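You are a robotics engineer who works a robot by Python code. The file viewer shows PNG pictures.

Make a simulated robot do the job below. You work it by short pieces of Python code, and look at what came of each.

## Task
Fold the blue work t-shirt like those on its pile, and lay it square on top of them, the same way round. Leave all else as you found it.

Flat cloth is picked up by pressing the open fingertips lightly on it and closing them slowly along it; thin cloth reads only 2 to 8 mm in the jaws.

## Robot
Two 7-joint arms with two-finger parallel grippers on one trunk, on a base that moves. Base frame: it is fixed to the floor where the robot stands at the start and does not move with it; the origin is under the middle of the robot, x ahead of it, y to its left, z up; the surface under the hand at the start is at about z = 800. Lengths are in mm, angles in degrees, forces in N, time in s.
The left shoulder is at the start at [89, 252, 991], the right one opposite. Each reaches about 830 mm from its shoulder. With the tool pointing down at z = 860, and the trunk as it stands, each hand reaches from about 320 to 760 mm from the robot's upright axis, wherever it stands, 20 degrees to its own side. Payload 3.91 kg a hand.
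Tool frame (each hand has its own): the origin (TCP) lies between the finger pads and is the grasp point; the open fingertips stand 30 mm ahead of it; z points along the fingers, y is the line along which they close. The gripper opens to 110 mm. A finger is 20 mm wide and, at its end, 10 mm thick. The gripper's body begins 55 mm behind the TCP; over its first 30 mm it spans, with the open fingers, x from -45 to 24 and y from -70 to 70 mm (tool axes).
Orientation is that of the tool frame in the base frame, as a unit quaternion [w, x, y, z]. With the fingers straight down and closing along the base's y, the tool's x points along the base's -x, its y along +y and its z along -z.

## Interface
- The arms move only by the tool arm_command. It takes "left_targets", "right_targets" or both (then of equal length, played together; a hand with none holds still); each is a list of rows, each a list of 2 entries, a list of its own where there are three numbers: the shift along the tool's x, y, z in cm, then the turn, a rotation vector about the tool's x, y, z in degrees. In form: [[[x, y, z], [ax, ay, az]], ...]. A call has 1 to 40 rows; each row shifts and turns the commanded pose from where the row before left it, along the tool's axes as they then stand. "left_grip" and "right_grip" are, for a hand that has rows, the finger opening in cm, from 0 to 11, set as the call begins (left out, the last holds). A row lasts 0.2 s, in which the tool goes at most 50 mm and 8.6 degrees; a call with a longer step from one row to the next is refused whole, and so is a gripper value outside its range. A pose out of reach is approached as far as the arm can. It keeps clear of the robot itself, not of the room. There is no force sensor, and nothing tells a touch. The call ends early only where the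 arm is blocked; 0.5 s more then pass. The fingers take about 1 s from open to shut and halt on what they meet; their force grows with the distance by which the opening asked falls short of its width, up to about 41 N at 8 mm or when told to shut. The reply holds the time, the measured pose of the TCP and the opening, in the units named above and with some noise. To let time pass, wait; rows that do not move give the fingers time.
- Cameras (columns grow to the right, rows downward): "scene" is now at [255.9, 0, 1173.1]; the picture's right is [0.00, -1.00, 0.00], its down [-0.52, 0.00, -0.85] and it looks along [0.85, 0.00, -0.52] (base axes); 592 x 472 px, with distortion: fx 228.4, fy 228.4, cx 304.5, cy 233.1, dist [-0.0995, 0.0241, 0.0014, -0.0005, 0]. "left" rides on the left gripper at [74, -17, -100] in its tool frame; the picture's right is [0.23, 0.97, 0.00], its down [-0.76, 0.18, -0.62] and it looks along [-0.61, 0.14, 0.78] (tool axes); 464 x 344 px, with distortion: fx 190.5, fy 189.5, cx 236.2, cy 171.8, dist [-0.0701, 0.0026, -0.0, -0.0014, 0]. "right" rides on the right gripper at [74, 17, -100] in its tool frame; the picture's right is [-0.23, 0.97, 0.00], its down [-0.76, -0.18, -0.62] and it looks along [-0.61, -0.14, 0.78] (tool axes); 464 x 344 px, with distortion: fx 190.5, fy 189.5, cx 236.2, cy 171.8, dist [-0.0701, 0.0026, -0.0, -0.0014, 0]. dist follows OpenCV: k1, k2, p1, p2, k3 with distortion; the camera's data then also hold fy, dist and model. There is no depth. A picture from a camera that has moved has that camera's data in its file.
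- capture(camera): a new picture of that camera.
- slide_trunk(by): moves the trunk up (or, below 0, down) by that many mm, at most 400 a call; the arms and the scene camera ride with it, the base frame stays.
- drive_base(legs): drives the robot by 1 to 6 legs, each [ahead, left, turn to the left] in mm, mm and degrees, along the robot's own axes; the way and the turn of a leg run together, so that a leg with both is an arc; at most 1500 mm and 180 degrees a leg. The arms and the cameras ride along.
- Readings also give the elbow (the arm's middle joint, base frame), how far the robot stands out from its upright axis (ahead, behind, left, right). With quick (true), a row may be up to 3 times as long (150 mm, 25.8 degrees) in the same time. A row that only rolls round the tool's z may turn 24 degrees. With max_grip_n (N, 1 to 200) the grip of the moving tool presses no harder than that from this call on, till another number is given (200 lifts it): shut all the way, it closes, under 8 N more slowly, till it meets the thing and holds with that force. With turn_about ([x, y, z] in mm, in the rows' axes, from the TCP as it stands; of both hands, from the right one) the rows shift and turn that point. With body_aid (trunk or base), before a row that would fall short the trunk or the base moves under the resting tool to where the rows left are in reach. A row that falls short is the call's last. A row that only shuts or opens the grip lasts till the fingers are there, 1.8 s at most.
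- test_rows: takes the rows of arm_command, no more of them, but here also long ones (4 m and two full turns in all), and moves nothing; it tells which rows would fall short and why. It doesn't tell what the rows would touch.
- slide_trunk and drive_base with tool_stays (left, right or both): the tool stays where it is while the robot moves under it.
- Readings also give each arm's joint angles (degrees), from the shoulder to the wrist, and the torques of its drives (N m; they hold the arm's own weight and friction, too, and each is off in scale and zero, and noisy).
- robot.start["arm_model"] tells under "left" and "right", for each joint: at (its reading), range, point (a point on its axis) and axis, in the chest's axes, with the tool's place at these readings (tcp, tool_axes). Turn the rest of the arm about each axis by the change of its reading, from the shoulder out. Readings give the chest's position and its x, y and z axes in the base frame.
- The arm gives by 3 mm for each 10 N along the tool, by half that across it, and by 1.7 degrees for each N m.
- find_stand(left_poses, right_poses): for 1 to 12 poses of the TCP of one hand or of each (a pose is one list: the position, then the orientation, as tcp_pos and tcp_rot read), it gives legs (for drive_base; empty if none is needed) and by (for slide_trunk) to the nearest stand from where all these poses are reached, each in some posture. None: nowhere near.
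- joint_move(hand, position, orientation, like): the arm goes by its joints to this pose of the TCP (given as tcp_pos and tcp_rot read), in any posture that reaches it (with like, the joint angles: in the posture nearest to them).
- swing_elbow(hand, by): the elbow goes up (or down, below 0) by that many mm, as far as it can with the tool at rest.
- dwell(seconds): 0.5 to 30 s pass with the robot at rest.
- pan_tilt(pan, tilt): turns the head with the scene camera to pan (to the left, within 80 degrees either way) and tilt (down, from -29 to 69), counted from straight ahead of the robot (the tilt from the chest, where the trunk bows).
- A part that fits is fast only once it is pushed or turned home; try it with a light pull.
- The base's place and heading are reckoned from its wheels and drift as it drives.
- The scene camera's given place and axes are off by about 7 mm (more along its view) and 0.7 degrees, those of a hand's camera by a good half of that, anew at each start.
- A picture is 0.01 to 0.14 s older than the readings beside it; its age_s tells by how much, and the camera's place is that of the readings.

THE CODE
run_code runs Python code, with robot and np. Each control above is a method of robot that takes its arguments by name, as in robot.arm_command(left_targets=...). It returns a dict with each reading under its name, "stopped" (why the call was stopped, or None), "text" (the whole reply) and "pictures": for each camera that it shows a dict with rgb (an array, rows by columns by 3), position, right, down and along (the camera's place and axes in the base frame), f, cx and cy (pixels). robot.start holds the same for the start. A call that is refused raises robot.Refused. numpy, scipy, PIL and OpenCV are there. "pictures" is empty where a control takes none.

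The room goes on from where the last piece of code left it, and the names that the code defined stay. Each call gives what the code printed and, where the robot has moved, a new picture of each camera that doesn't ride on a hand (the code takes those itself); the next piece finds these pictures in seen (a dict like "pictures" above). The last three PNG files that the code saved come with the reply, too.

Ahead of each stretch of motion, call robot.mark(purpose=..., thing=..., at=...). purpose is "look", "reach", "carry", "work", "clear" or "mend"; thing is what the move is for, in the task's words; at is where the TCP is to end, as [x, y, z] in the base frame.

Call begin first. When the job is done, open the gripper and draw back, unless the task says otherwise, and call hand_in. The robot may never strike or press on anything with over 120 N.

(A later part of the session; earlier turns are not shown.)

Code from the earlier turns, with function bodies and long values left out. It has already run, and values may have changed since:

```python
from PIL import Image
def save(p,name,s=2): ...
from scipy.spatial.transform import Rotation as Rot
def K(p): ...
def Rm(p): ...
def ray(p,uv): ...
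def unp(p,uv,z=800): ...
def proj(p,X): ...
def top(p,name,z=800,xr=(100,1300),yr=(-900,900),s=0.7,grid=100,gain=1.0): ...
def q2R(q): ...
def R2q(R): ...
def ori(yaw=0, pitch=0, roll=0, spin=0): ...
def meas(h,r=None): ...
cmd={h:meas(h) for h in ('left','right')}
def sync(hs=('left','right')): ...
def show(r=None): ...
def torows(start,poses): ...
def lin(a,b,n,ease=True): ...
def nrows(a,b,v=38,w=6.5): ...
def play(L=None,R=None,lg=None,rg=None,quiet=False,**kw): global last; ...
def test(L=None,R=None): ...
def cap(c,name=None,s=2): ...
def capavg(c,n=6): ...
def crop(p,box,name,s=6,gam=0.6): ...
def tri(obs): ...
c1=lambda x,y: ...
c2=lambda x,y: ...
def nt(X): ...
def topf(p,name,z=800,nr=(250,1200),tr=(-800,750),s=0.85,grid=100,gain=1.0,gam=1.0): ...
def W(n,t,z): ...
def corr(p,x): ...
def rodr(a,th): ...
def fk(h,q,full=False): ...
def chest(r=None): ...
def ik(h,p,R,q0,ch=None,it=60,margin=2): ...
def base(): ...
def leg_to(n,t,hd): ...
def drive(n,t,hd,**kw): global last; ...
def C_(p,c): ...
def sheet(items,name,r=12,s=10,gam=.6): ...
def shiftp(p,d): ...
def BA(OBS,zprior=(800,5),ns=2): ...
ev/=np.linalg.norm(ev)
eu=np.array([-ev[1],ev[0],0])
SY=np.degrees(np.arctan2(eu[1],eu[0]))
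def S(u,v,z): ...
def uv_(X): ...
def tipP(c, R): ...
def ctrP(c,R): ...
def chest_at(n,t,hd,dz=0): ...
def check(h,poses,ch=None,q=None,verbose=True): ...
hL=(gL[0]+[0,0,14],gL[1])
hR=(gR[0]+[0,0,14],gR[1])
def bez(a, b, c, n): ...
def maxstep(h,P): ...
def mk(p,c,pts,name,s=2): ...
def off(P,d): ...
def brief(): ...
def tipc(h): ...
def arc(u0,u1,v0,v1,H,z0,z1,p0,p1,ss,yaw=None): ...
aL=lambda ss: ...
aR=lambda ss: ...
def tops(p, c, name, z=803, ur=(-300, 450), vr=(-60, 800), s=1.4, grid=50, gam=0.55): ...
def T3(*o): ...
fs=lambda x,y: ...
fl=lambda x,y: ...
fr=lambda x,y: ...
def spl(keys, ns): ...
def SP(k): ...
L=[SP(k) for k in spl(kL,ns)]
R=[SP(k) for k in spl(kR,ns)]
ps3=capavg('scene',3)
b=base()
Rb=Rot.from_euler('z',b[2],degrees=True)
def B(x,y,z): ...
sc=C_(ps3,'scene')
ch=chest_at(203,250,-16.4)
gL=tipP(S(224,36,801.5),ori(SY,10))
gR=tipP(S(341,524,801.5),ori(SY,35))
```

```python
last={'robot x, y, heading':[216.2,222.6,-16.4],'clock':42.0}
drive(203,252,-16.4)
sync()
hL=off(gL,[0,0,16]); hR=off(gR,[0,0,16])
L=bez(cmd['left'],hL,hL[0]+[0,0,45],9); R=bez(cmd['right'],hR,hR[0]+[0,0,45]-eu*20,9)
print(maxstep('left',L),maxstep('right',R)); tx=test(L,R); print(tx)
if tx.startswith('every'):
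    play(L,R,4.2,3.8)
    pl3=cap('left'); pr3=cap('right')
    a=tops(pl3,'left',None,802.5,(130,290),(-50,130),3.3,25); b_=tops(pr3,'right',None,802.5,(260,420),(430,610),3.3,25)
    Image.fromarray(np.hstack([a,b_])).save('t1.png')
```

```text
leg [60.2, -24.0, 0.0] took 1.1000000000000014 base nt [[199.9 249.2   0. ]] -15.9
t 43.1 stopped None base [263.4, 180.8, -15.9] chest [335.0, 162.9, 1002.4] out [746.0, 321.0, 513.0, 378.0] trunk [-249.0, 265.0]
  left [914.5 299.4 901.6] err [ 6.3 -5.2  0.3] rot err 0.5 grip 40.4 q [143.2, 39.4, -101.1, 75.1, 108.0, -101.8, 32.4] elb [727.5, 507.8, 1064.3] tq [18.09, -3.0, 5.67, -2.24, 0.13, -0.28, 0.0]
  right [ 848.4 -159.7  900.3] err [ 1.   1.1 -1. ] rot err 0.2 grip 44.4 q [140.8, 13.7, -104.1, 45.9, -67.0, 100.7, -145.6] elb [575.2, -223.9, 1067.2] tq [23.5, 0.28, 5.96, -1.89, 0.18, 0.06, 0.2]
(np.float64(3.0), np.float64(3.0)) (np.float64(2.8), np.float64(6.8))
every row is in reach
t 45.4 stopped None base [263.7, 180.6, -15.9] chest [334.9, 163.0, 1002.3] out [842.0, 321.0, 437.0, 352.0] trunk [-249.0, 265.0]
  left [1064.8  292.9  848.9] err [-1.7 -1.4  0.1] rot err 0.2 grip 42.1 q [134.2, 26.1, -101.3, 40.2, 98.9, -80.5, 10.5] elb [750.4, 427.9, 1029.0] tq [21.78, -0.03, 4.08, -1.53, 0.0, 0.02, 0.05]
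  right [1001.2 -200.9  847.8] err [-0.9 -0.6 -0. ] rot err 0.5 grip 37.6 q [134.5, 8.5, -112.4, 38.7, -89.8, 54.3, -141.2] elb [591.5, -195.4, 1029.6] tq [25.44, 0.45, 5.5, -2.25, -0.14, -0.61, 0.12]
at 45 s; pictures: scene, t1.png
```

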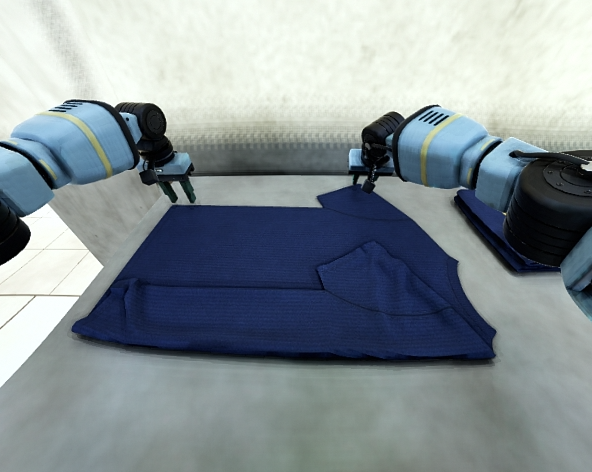

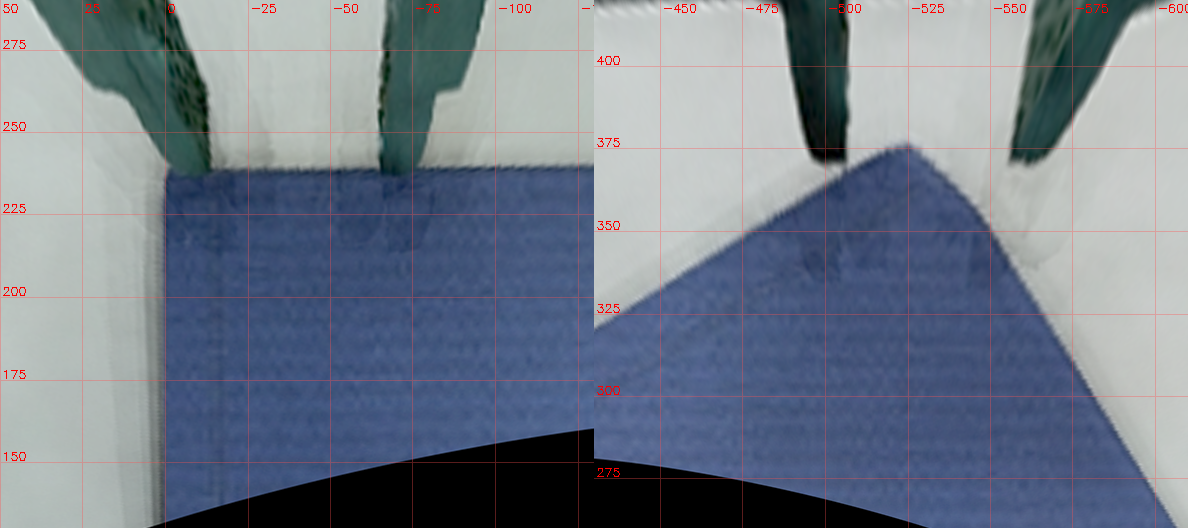

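```python
gL=tipP(S(225,33,801.5),ori(SY,10)); gR=tipP(S(348,517,801.5),ori(SY,35))
play([off(gL,[0,0,7]),off(gL,[0,0,1]),off(gL,[0,0,-2.5])],[off(gR,[0,0,7]),off(gR,[0,0,1]),off(gR,[0,0,-2.5])],quiet=True); brief()
```

```text
t 46.5 | left z 832.7 err [-1.  -1.4  2.4] grip 42.1 tq [18.59, -0.15, 3.1, -1.09, 0.14, -0.13] | right z 833.1 err [-0.9 -1.9  3.8] grip 37.3 tq [23.32, 0.73, 3.9, -1.46, -0.06, -0.42]
at 46 s; pictures: scene
```

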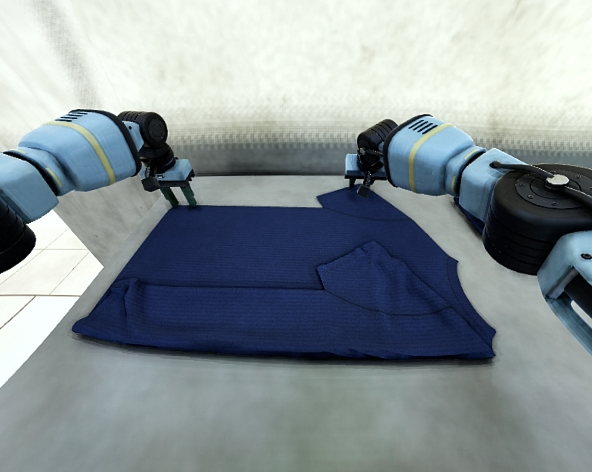

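```python
robot.mark(purpose="work",thing="blue work t-shirt, pinch the far side",at=[float(v) for v in gR[0].round()])
for gl,gr in ((28,25),(14,13),(0,0)):
    sh=min(17,(42-gl)/2*0.9); k=1 if gl else 3
    play([off(gL,ev*sh+[0,0,-2.5])]*k,[off(gR,[0,0,-2])]*k,gl/10,gr/10,quiet=True); brief()
pl3=cap('left'); pr3=cap('right')
crop(pl3,(130,60,350,210),'l.png',3,.5); crop(pr3,(130,60,350,210),'r.png',3,.5)
```

```text
t 47.2 | left z 833.9 err [-2.9 -1.   3.6] grip 27.5 tq [17.86, -1.61, 3.47, -1.74, 0.14, -0.02] | right z 833.3 err [-0.6 -2.   3.5] grip 23.3 tq [24.11, 0.59, 4.14, -2.42, -0.24, -0.56]
t 48.1 | left z 833.4 err [-2.8 -0.7  3.1] grip 12.0 tq [18.79, -0.55, 3.66, -1.31, 0.2, 0.04] | right z 833.2 err [-0.7 -2.2  3.4] grip 10.6 tq [23.9, 0.69, 4.16, -2.22, -0.16, -0.59]
t 48.8 | left z 834.6 err [-2.   0.2  4.3] grip 3.6 tq [19.0, -1.21, 3.74, -1.26, 0.2, 0.02] | right z 833.3 err [-1.  -2.   3.5] grip 3.7 tq [24.0, 0.91, 3.92, -2.22, -0.16, -0.38]
at 49 s; pictures: scene, l.png, r.png
```

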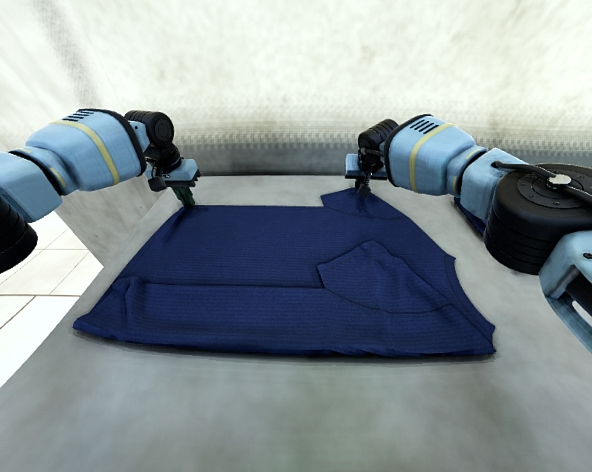

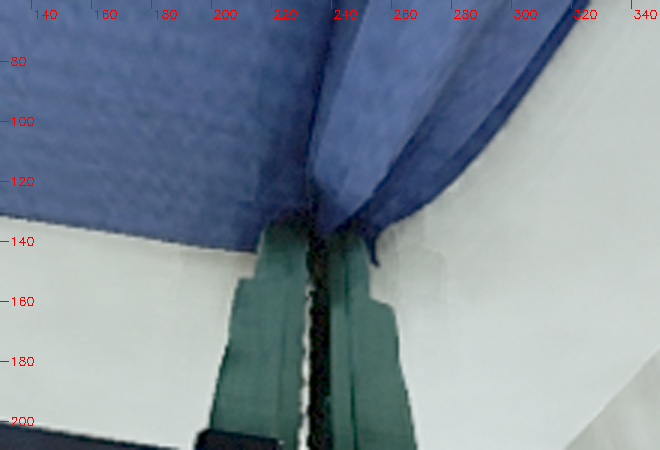

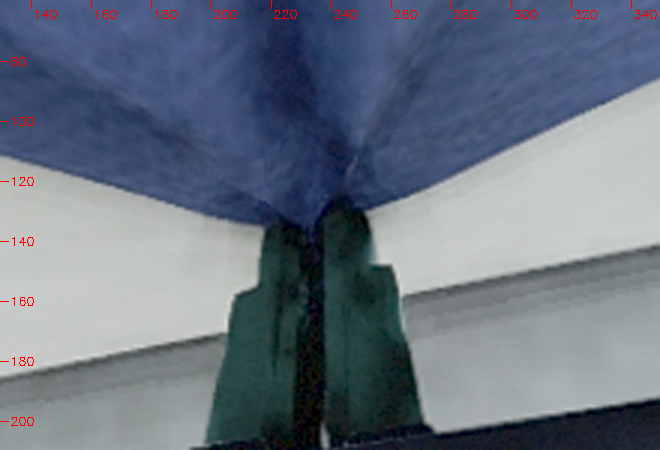

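```python
ps3=capavg('scene',2); tops(ps3,'scene','t0.png',806,(-200,420))
print(tipc('left'),tipc('right'))
aL=lambda ss:arc(233,112,49,48,62,804,826,10,58,ss); aR=lambda ss:arc(354,-8,517,510,150,807,838,35,35,ss)
ss=np.linspace(0,1,21)[1:]
L=aL(ss);R=aR(ss); tx=test(L,R); print(tx,maxstep('right',R),maxstep('left',L))
if tx.startswith('every'):
    robot.mark(purpose="work",thing="blue work t-shirt, fold the far side in",at=[float(v) for v in R[-1][0].round()])
    play(L,R)
    pl3=cap('left','l.png'); pr3=cap('right'); ps3=capavg('scene',2); tops(ps3,'scene','t.png',808,(-200,420))
```

```text
[233.   50.5 805.1] [356.1 519.1 808.9]
every row is in reach (np.float64(2.9), np.float64(0.0)) (np.float64(1.5), np.float64(2.4))
t 53.5 stopped None base [263.7, 180.6, -15.9] chest [334.6, 162.8, 1003.5] out [625.0, 321.0, 628.0, 495.0] trunk [-249.0, 265.0]
  left [927.8 331.  841.2] err [-0.7  0.9 -0.7] rot err 0.3 grip 3.4 q [131.4, 70.9, -105.0, 123.4, 29.9, -50.9, 75.0] elb [638.9, 654.9, 994.3] tq [11.77, -1.36, 6.06, -0.53, -0.51, 0.06, -0.02]
  right [672.7 -68.3 861.8] err [ 2.9  0.3 -0.8] rot err 0.2 grip 3.7 q [143.6, 36.7, -101.5, 136.4, -115.4, 87.2, -75.3] elb [491.1, -328.3, 1068.8] tq [15.84, -0.25, 7.73, -1.42, -0.41, 0.01, 0.19]
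at 54 s; pictures: scene, t0.png, l.png, t.png
```

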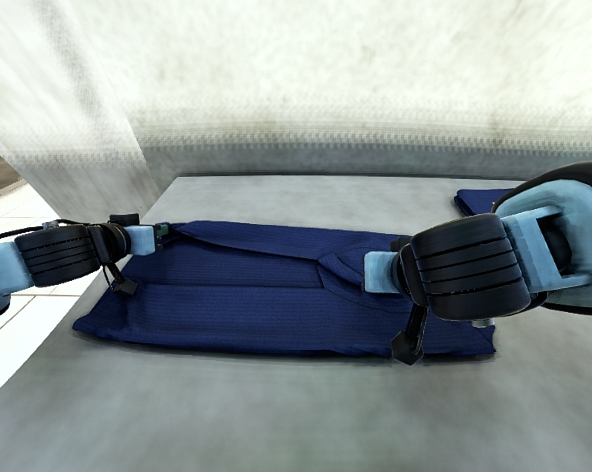

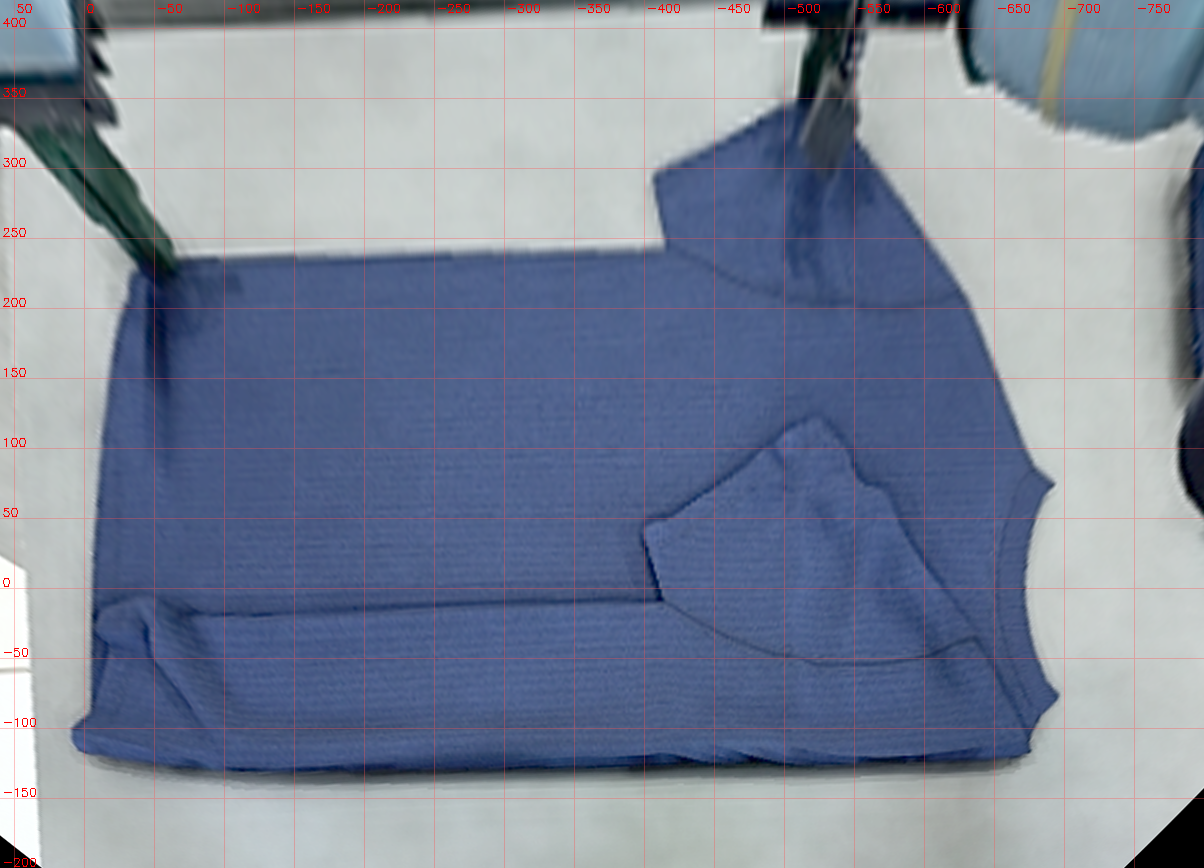

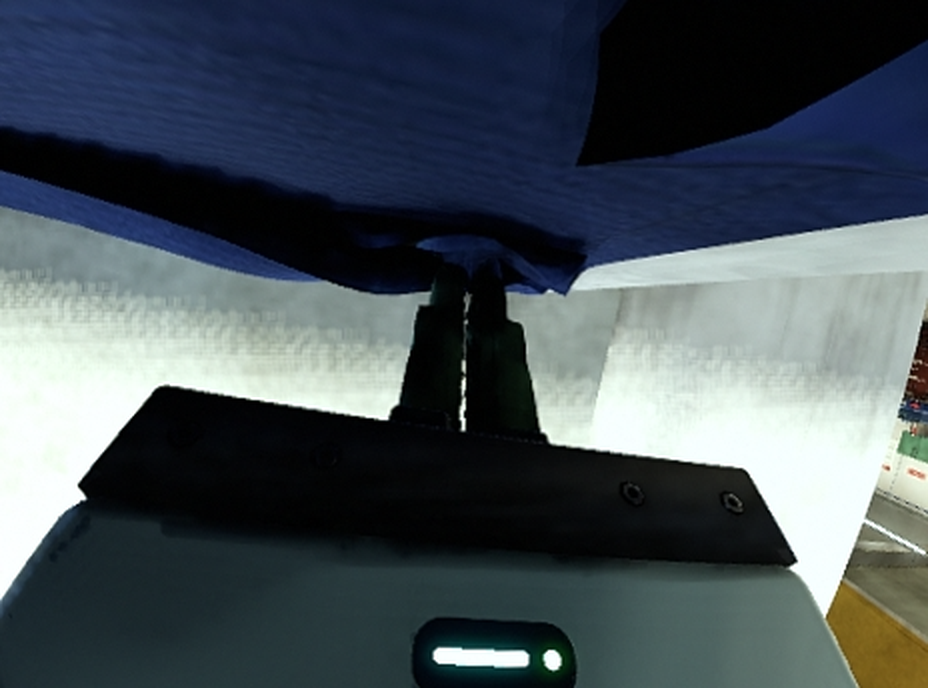

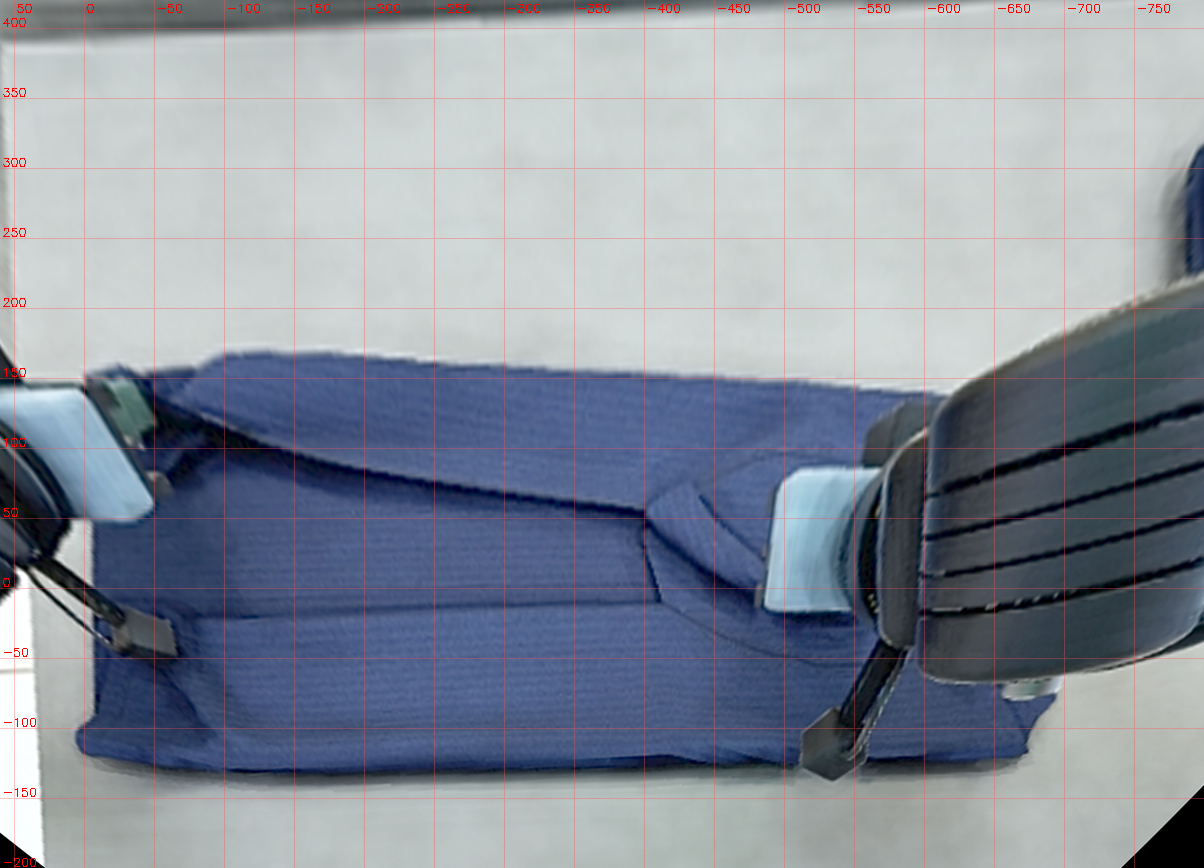

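```python
save(pr3,'r.png'); crop(ps3,(60,190,510,370),'s.png',3,.5); print(uv_(pl3['position']),uv_(pr3['position']),uv_(ps3['position']))
```

```text
[[-41.6  64.2 833. ]] [[-139.7  490.5  901.3]] [[-242.3  391.9 1155.7]]
at 54 s; pictures: r.png, s.png
```

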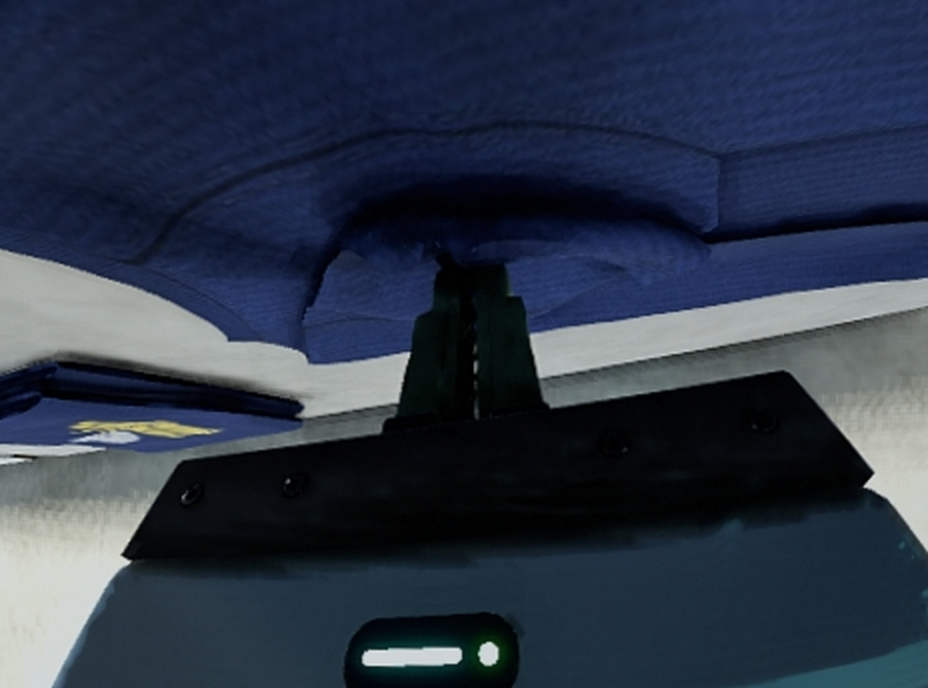

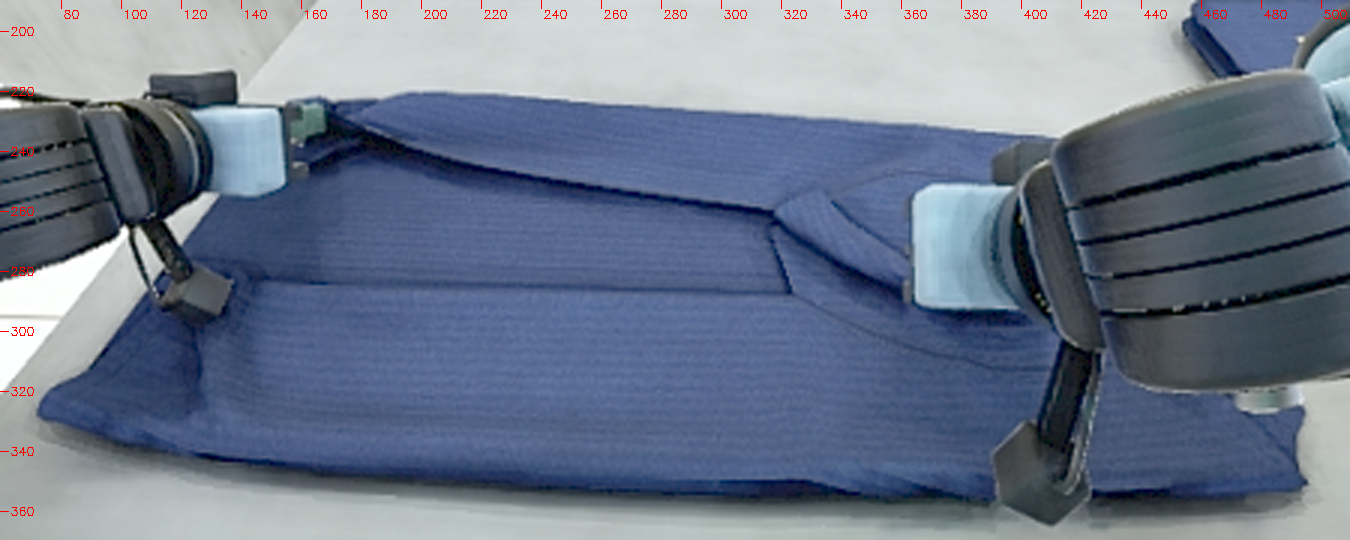

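```python
eL=ctrP(S(90,44,830),ori(SY,55)); eR=ctrP(S(-14,512,836),ori(SY,35))
play(lin(cmd['left'],eL,3),lin(cmd['right'],eR,3),quiet=True); brief()
robot.mark(purpose="clear",thing="blue work t-shirt, far side",at=[float(v) for v in S(40,515,925).round()])
uL=ctrP(S(105,55,895),ori(SY,15)); uR=ctrP(S(40,515,900),ori(SY,12))
L=[eL]*2+bez(eL,uL,eL[0]-eu*35+[0,0,30],7); R=[eR]*2+bez(eR,uR,eR[0]-eu*5+[0,0,55],7)
tx=test(L,R); print(tx,maxstep('left',L))
play(L,R,4.5,4.5)
pl3=capavg('left',2); pr3=capavg('right',2); ps3=capavg('scene',3)
crop(pl3,(100,0,400,210),'l.png',4,.5); crop(pr3,(60,0,400,220),'r.png',4,.5); crop(ps3,(60,190,510,370),'s.png',3,.5)
```

```text
t 54.6 | left z 846.3 err [-1.3 -0.9 -0.9] grip 3.4 tq [11.32, -1.83, 6.2, -0.14, -0.53, 0.08] | right z 861.8 err [0.5 1.  1.2] grip 3.7 tq [14.97, 0.44, 6.72, -1.69, -0.41, 0.04]
every row is in reach (np.float64(1.9), np.float64(7.8))
t 57.8 stopped None base [263.7, 180.7, -15.9] chest [335.1, 163.4, 1003.6] out [637.0, 321.0, 566.0, 484.0] trunk [-249.0, 265.0]
  left [937.2 320.3 925. ] err [1.  0.3 1. ] rot err 0.4 grip 44.5 q [148.3, 51.3, -101.7, 91.6, 95.4, -83.4, 36.3] elb [696.7, 570.2, 1071.9] tq [15.67, -3.76, 6.25, -2.03, -0.22, 0.19, 0.05]
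  right [722.8 -90.9 929.8] err [-1.   2.   0.5] rot err 0.1 grip 44.9 q [146.8, 35.4, -93.6, 108.6, -83.3, 89.7, -104.0] elb [494.9, -318.2, 1090.5] tq [17.14, -0.06, 8.65, -2.09, -0.09, -0.09, 0.15]
at 58 s; pictures: scene, l.png, r.png, s.png
```

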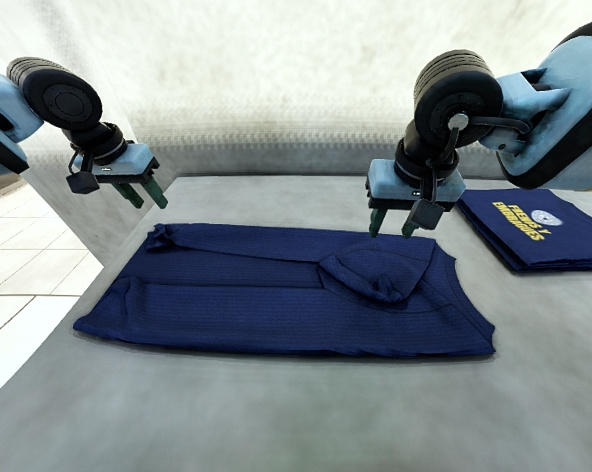

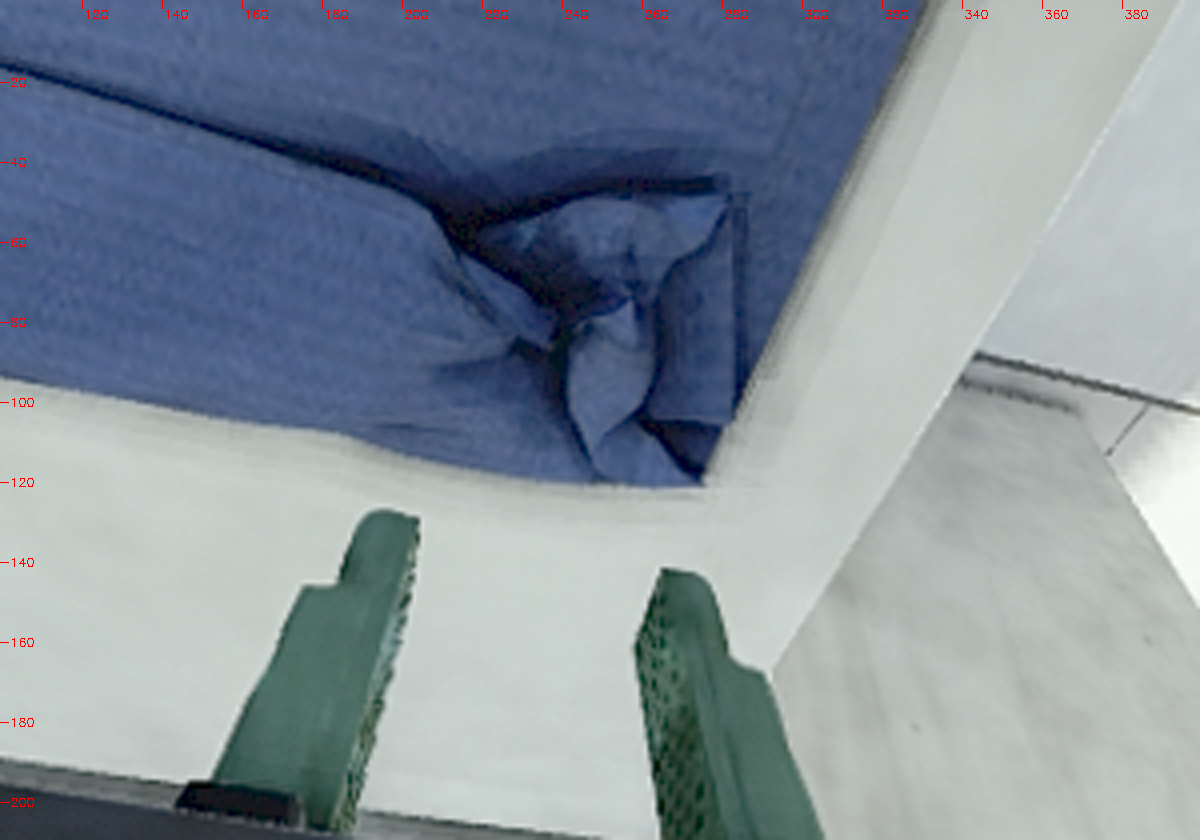

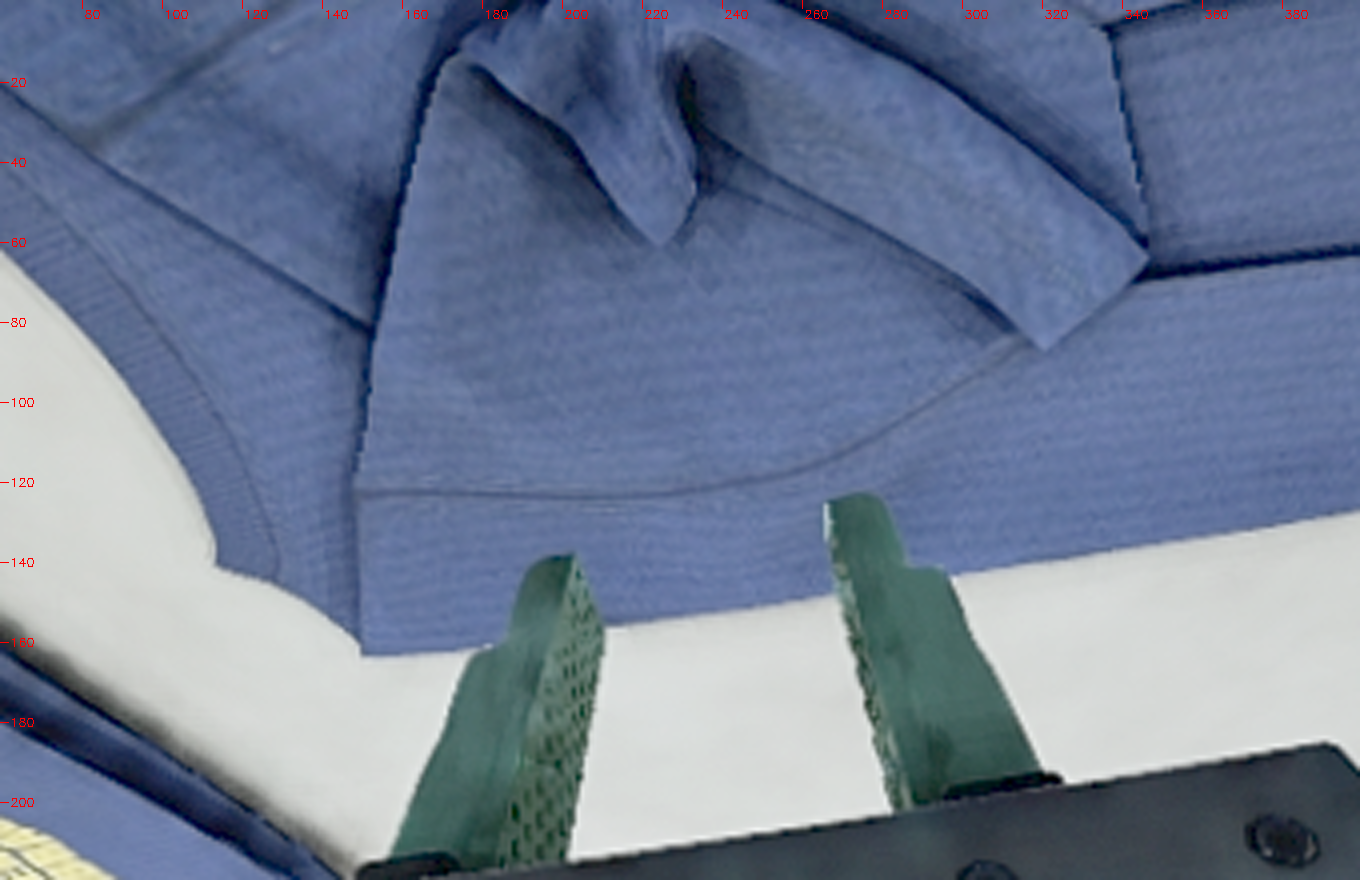

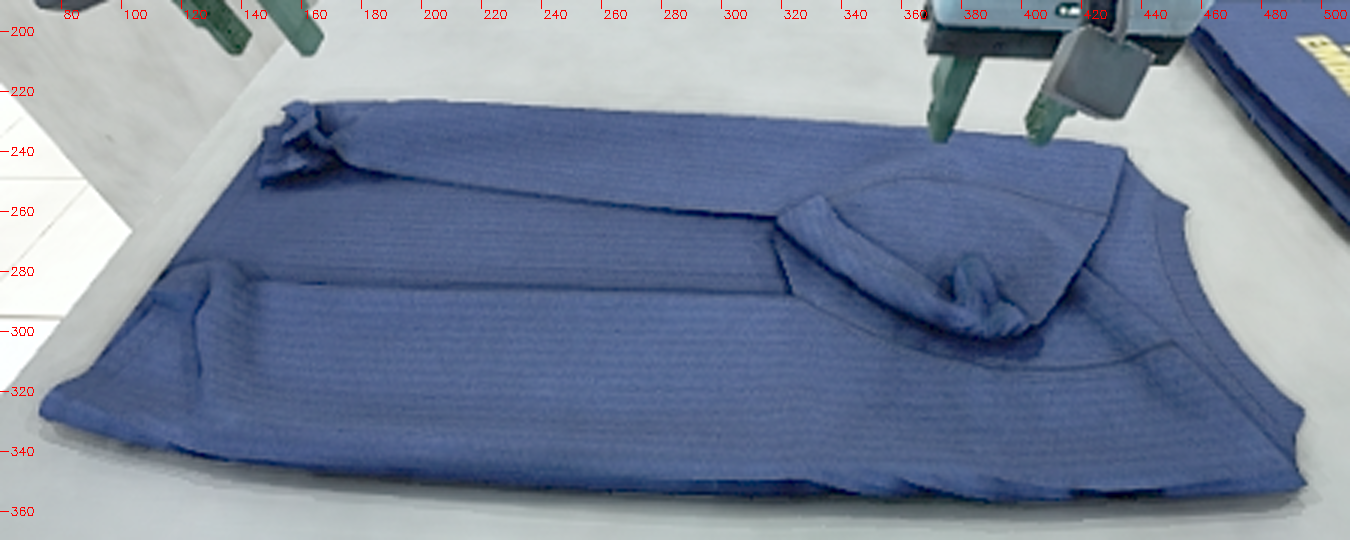

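```python
sc=C_(ps3,'scene'); lc=C_(pl3,'left'); rc=C_(pr3,'right')
fs=lambda x,y:(60+x/3-.5,190+y/3-.5)
print('hem pocket corner',T3((sc,fs(260,185)),(lc,fl(728,195))))
print('top',T3((sc,fs(298,102)),(lc,fl(597,447))))
print('top2',T3((sc,fs(300,120)),(lc,fl(630,303))))
print('hem fold',T3((sc,fs(265,128)),(lc,fl(735,420))))
print('tip',T3((sc,fs(965,254)),(rc,fr(662,247))))
print('cuff corner',T3((sc,fs(824,195)),(rc,fr(1046,350))))
print('armpit',T3((sc,fs(777,220)),(rc,fr(1148,260))))
print('seam end',T3((sc,fs(1108,215)),(rc,fr(356,488))))
print('shoulder corner',T3((sc,fs(1126,150)),(rc,fr(361,655))))
print('collar F',T3((sc,fs(1187,207)),(rc,fr(216,565))))
print('near armpit',T3((sc,fs(793,293)),(rc,fr(1107,30))))
a=tops(pl3,'left',None,815,(0,190),(-30,170),3.5,25); b_=tops(pr3,'right',None,815,(-70,170),(370,730),3.2,25)
Image.fromarray(a).save('t1.png'); Image.fromarray(b_).save('t2.png'); crop(ps3,(125,210,205,265),'s.png',12,.5)
```

```text
hem pocket corner (array([ 59.2,  28.6, 807. ]), [1.0, 1.0])
top (array([111.4,  45.6, 841.3]), [1.7, 1.7])
top2 (array([ 84.1,  52.8, 839.1]), [11.1, 11.1])
hem fold (array([109.4,   7.5, 816.3]), [1.1, 1.1])
tip (array([  5.5, 513.7, 832.3]), [0.5, 0.5])
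cuff corner (array([ 45.1, 430.2, 838.7]), [1.2, 1.2])
armpit (array([ 34.7, 401.4, 825. ]), [1.0, 1.0])
seam end (array([ 53.4, 622.3, 817.3]), [0.4, 0.4])
shoulder corner (array([124.8, 665.1, 811.7]), [0.8, 0.8])
collar F (array([ 76. , 695.1, 803.7]), [0.7, 0.7])
near armpit (array([-11.8, 411.9, 812.7]), [0.3, 0.3])
at 58 s; pictures: t1.png, t2.png, s.png
```

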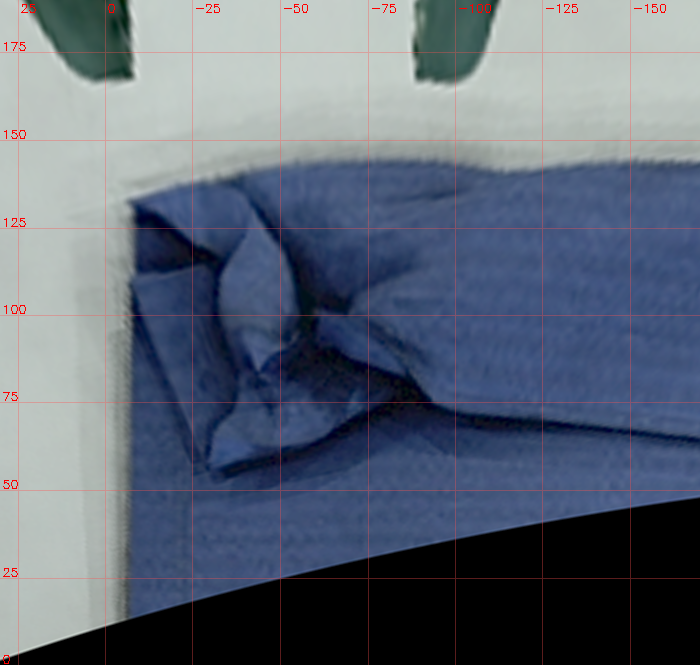

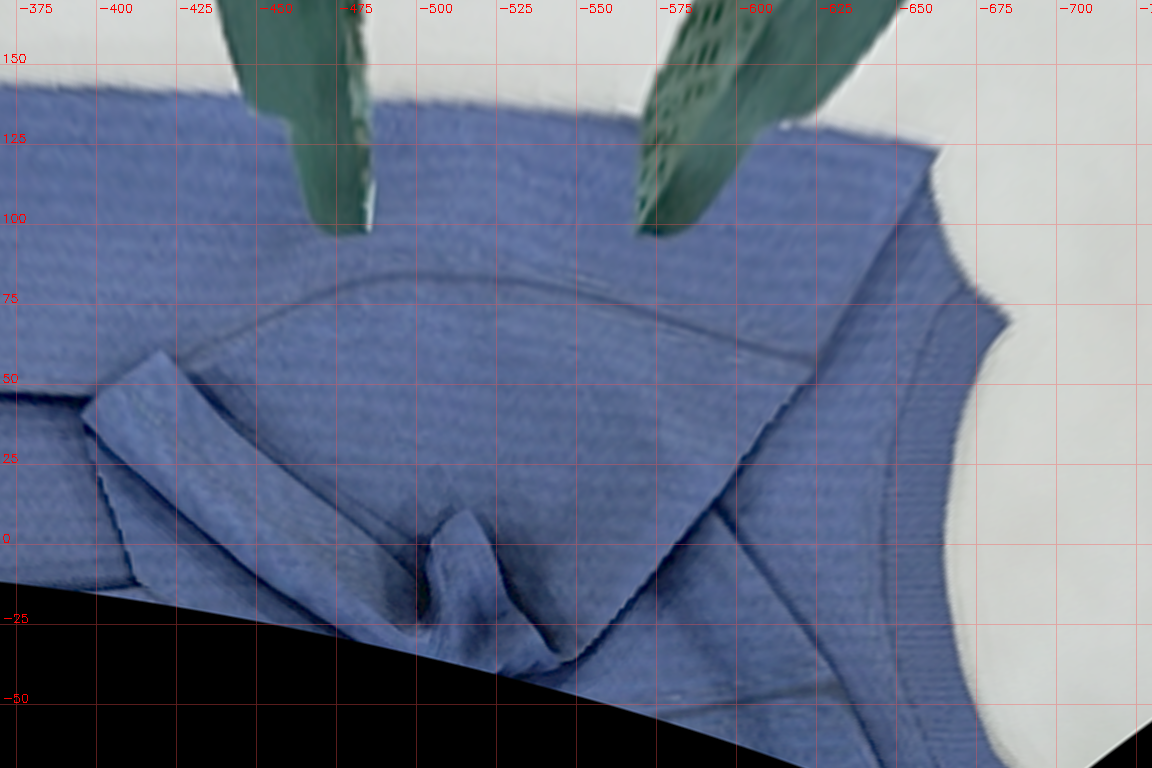

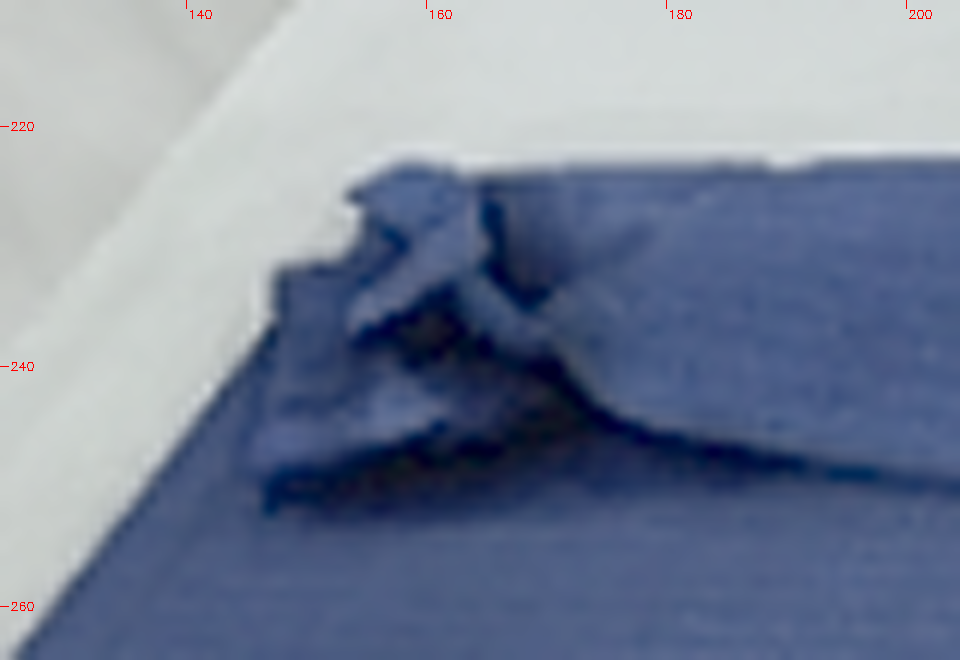

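```python
kL=[(97,55,892,15),(140,54,860,-5),(146,52,827,-12),(105,48,825,-12),(70,38,818,-3),(35,28,811,10),(10,22,813,15),(0,25,875,10)]
kR=[(32,515,897,12),(62,498,858,-12),(62,494,823,-22),(15,494,822,-18),(-35,496,824,-5),(-75,502,818,5),(-105,505,819,10),(-108,505,880,8)]
ns=[4,3,3,4,4,3,3]
L=[SP(k) for k in spl(kL,ns)]; R=[SP(k) for k in spl(kR,ns)]
tx=test(L,R); print(maxstep('left',L),maxstep('right',R),tx)
```

```text
(np.float64(2.9), np.float64(6.2)) (np.float64(2.9), np.float64(7.2)) every row is in reach
at 58 s; pictures: scene
```

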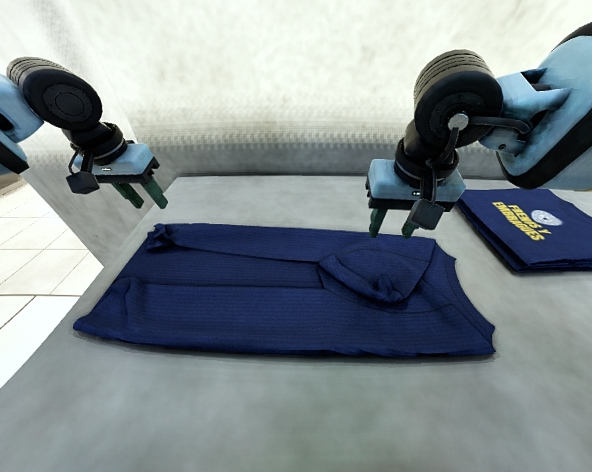

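```python
robot.mark(purpose="work",thing="blue work t-shirt, smooth the far flap's ends",at=[float(v) for v in R[-4][0].round()])
play(L,R,1.2,3.2)
pl3=capavg('left',2); pr3=capavg('right',2); ps3=capavg('scene',3)
crop(pl3,(100,0,400,210),'l.png',3,.5); crop(pr3,(60,0,400,220),'r.png',3,.5); tops(ps3,'scene','t.png',812,(-200,250))
```

```text
t 63.2 stopped None base [263.7, 180.7, -15.9] chest [335.1, 163.2, 1003.8] out [549.0, 321.0, 615.0, 490.0] trunk [-249.0, 265.0]
  left [857.5 379.5 906. ] err [-1.3  0.5 -0.3] rot err 0.2 grip 11.8 q [150.3, 65.8, -101.9, 109.8, 96.3, -88.6, 40.2] elb [646.8, 637.6, 1051.2] tq [12.07, -6.65, 6.08, -2.15, -0.16, 0.07, 0.01]
  right [599.1 -38.8 913. ] err [ 0.3 -0.4  1.9] rot err 0.3 grip 31.9 q [149.5, 37.0, -91.0, 131.9, -75.7, 88.4, -82.5] elb [485.8, -323.9, 1101.7] tq [14.23, -0.6, 6.94, -2.3, -0.06, -0.15, 0.24]
at 63 s; pictures: scene, l.png, r.png, t.png
```

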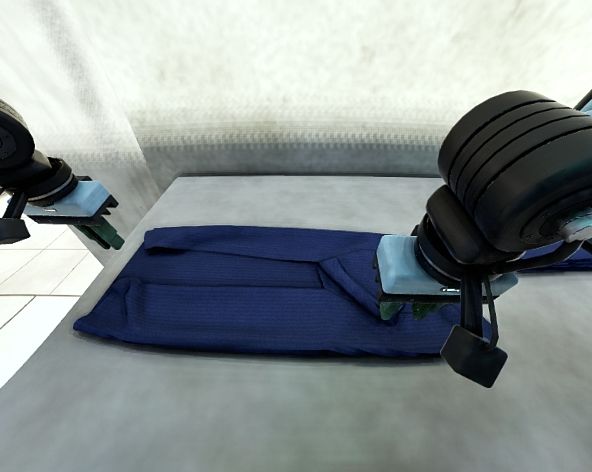

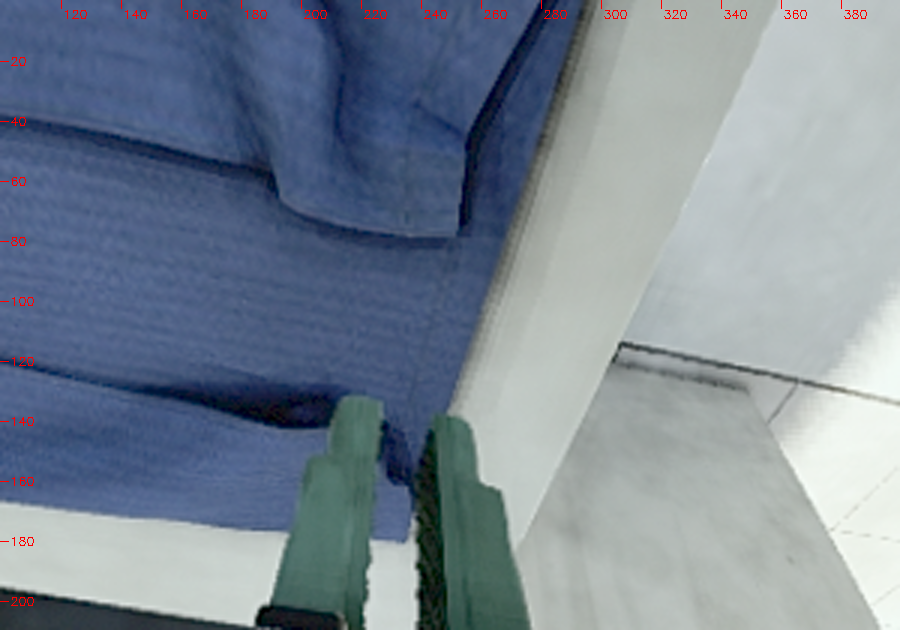

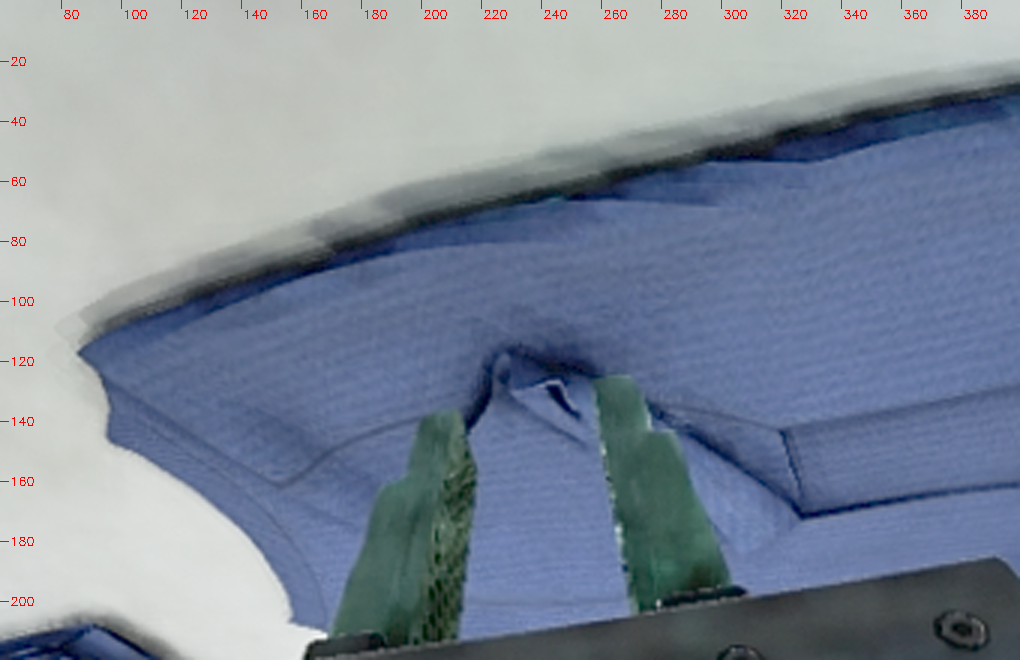

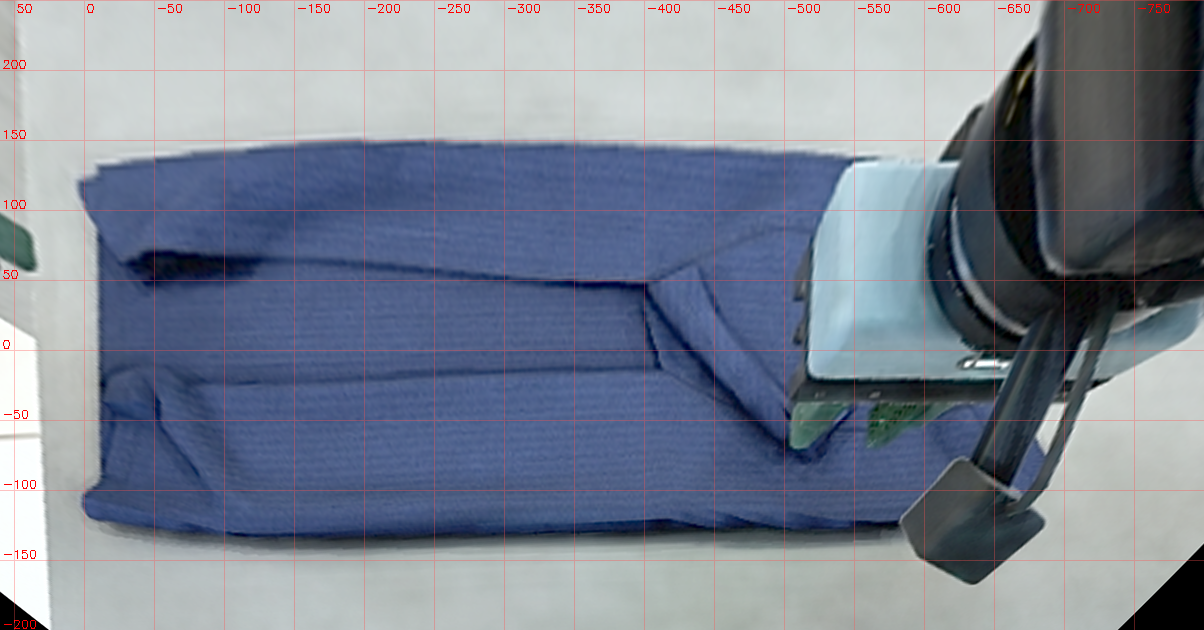

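```python
b_=tops(pr3,'right',None,815,(-150,120),(370,700),3.4,25); Image.fromarray(b_).save('t2.png')
crop(ps3,(115,215,215,295),'s.png',10,.45); crop(ps3,(305,240,425,335),'s2.png',9,.45)
print(uv_(pr3['position']),uv_(pl3['position']))
```

```text
[[-188.   485.9 1002. ]] [[-88.2  41.9 990.5]]
at 63 s; pictures: t2.png, s.png, s2.png
```

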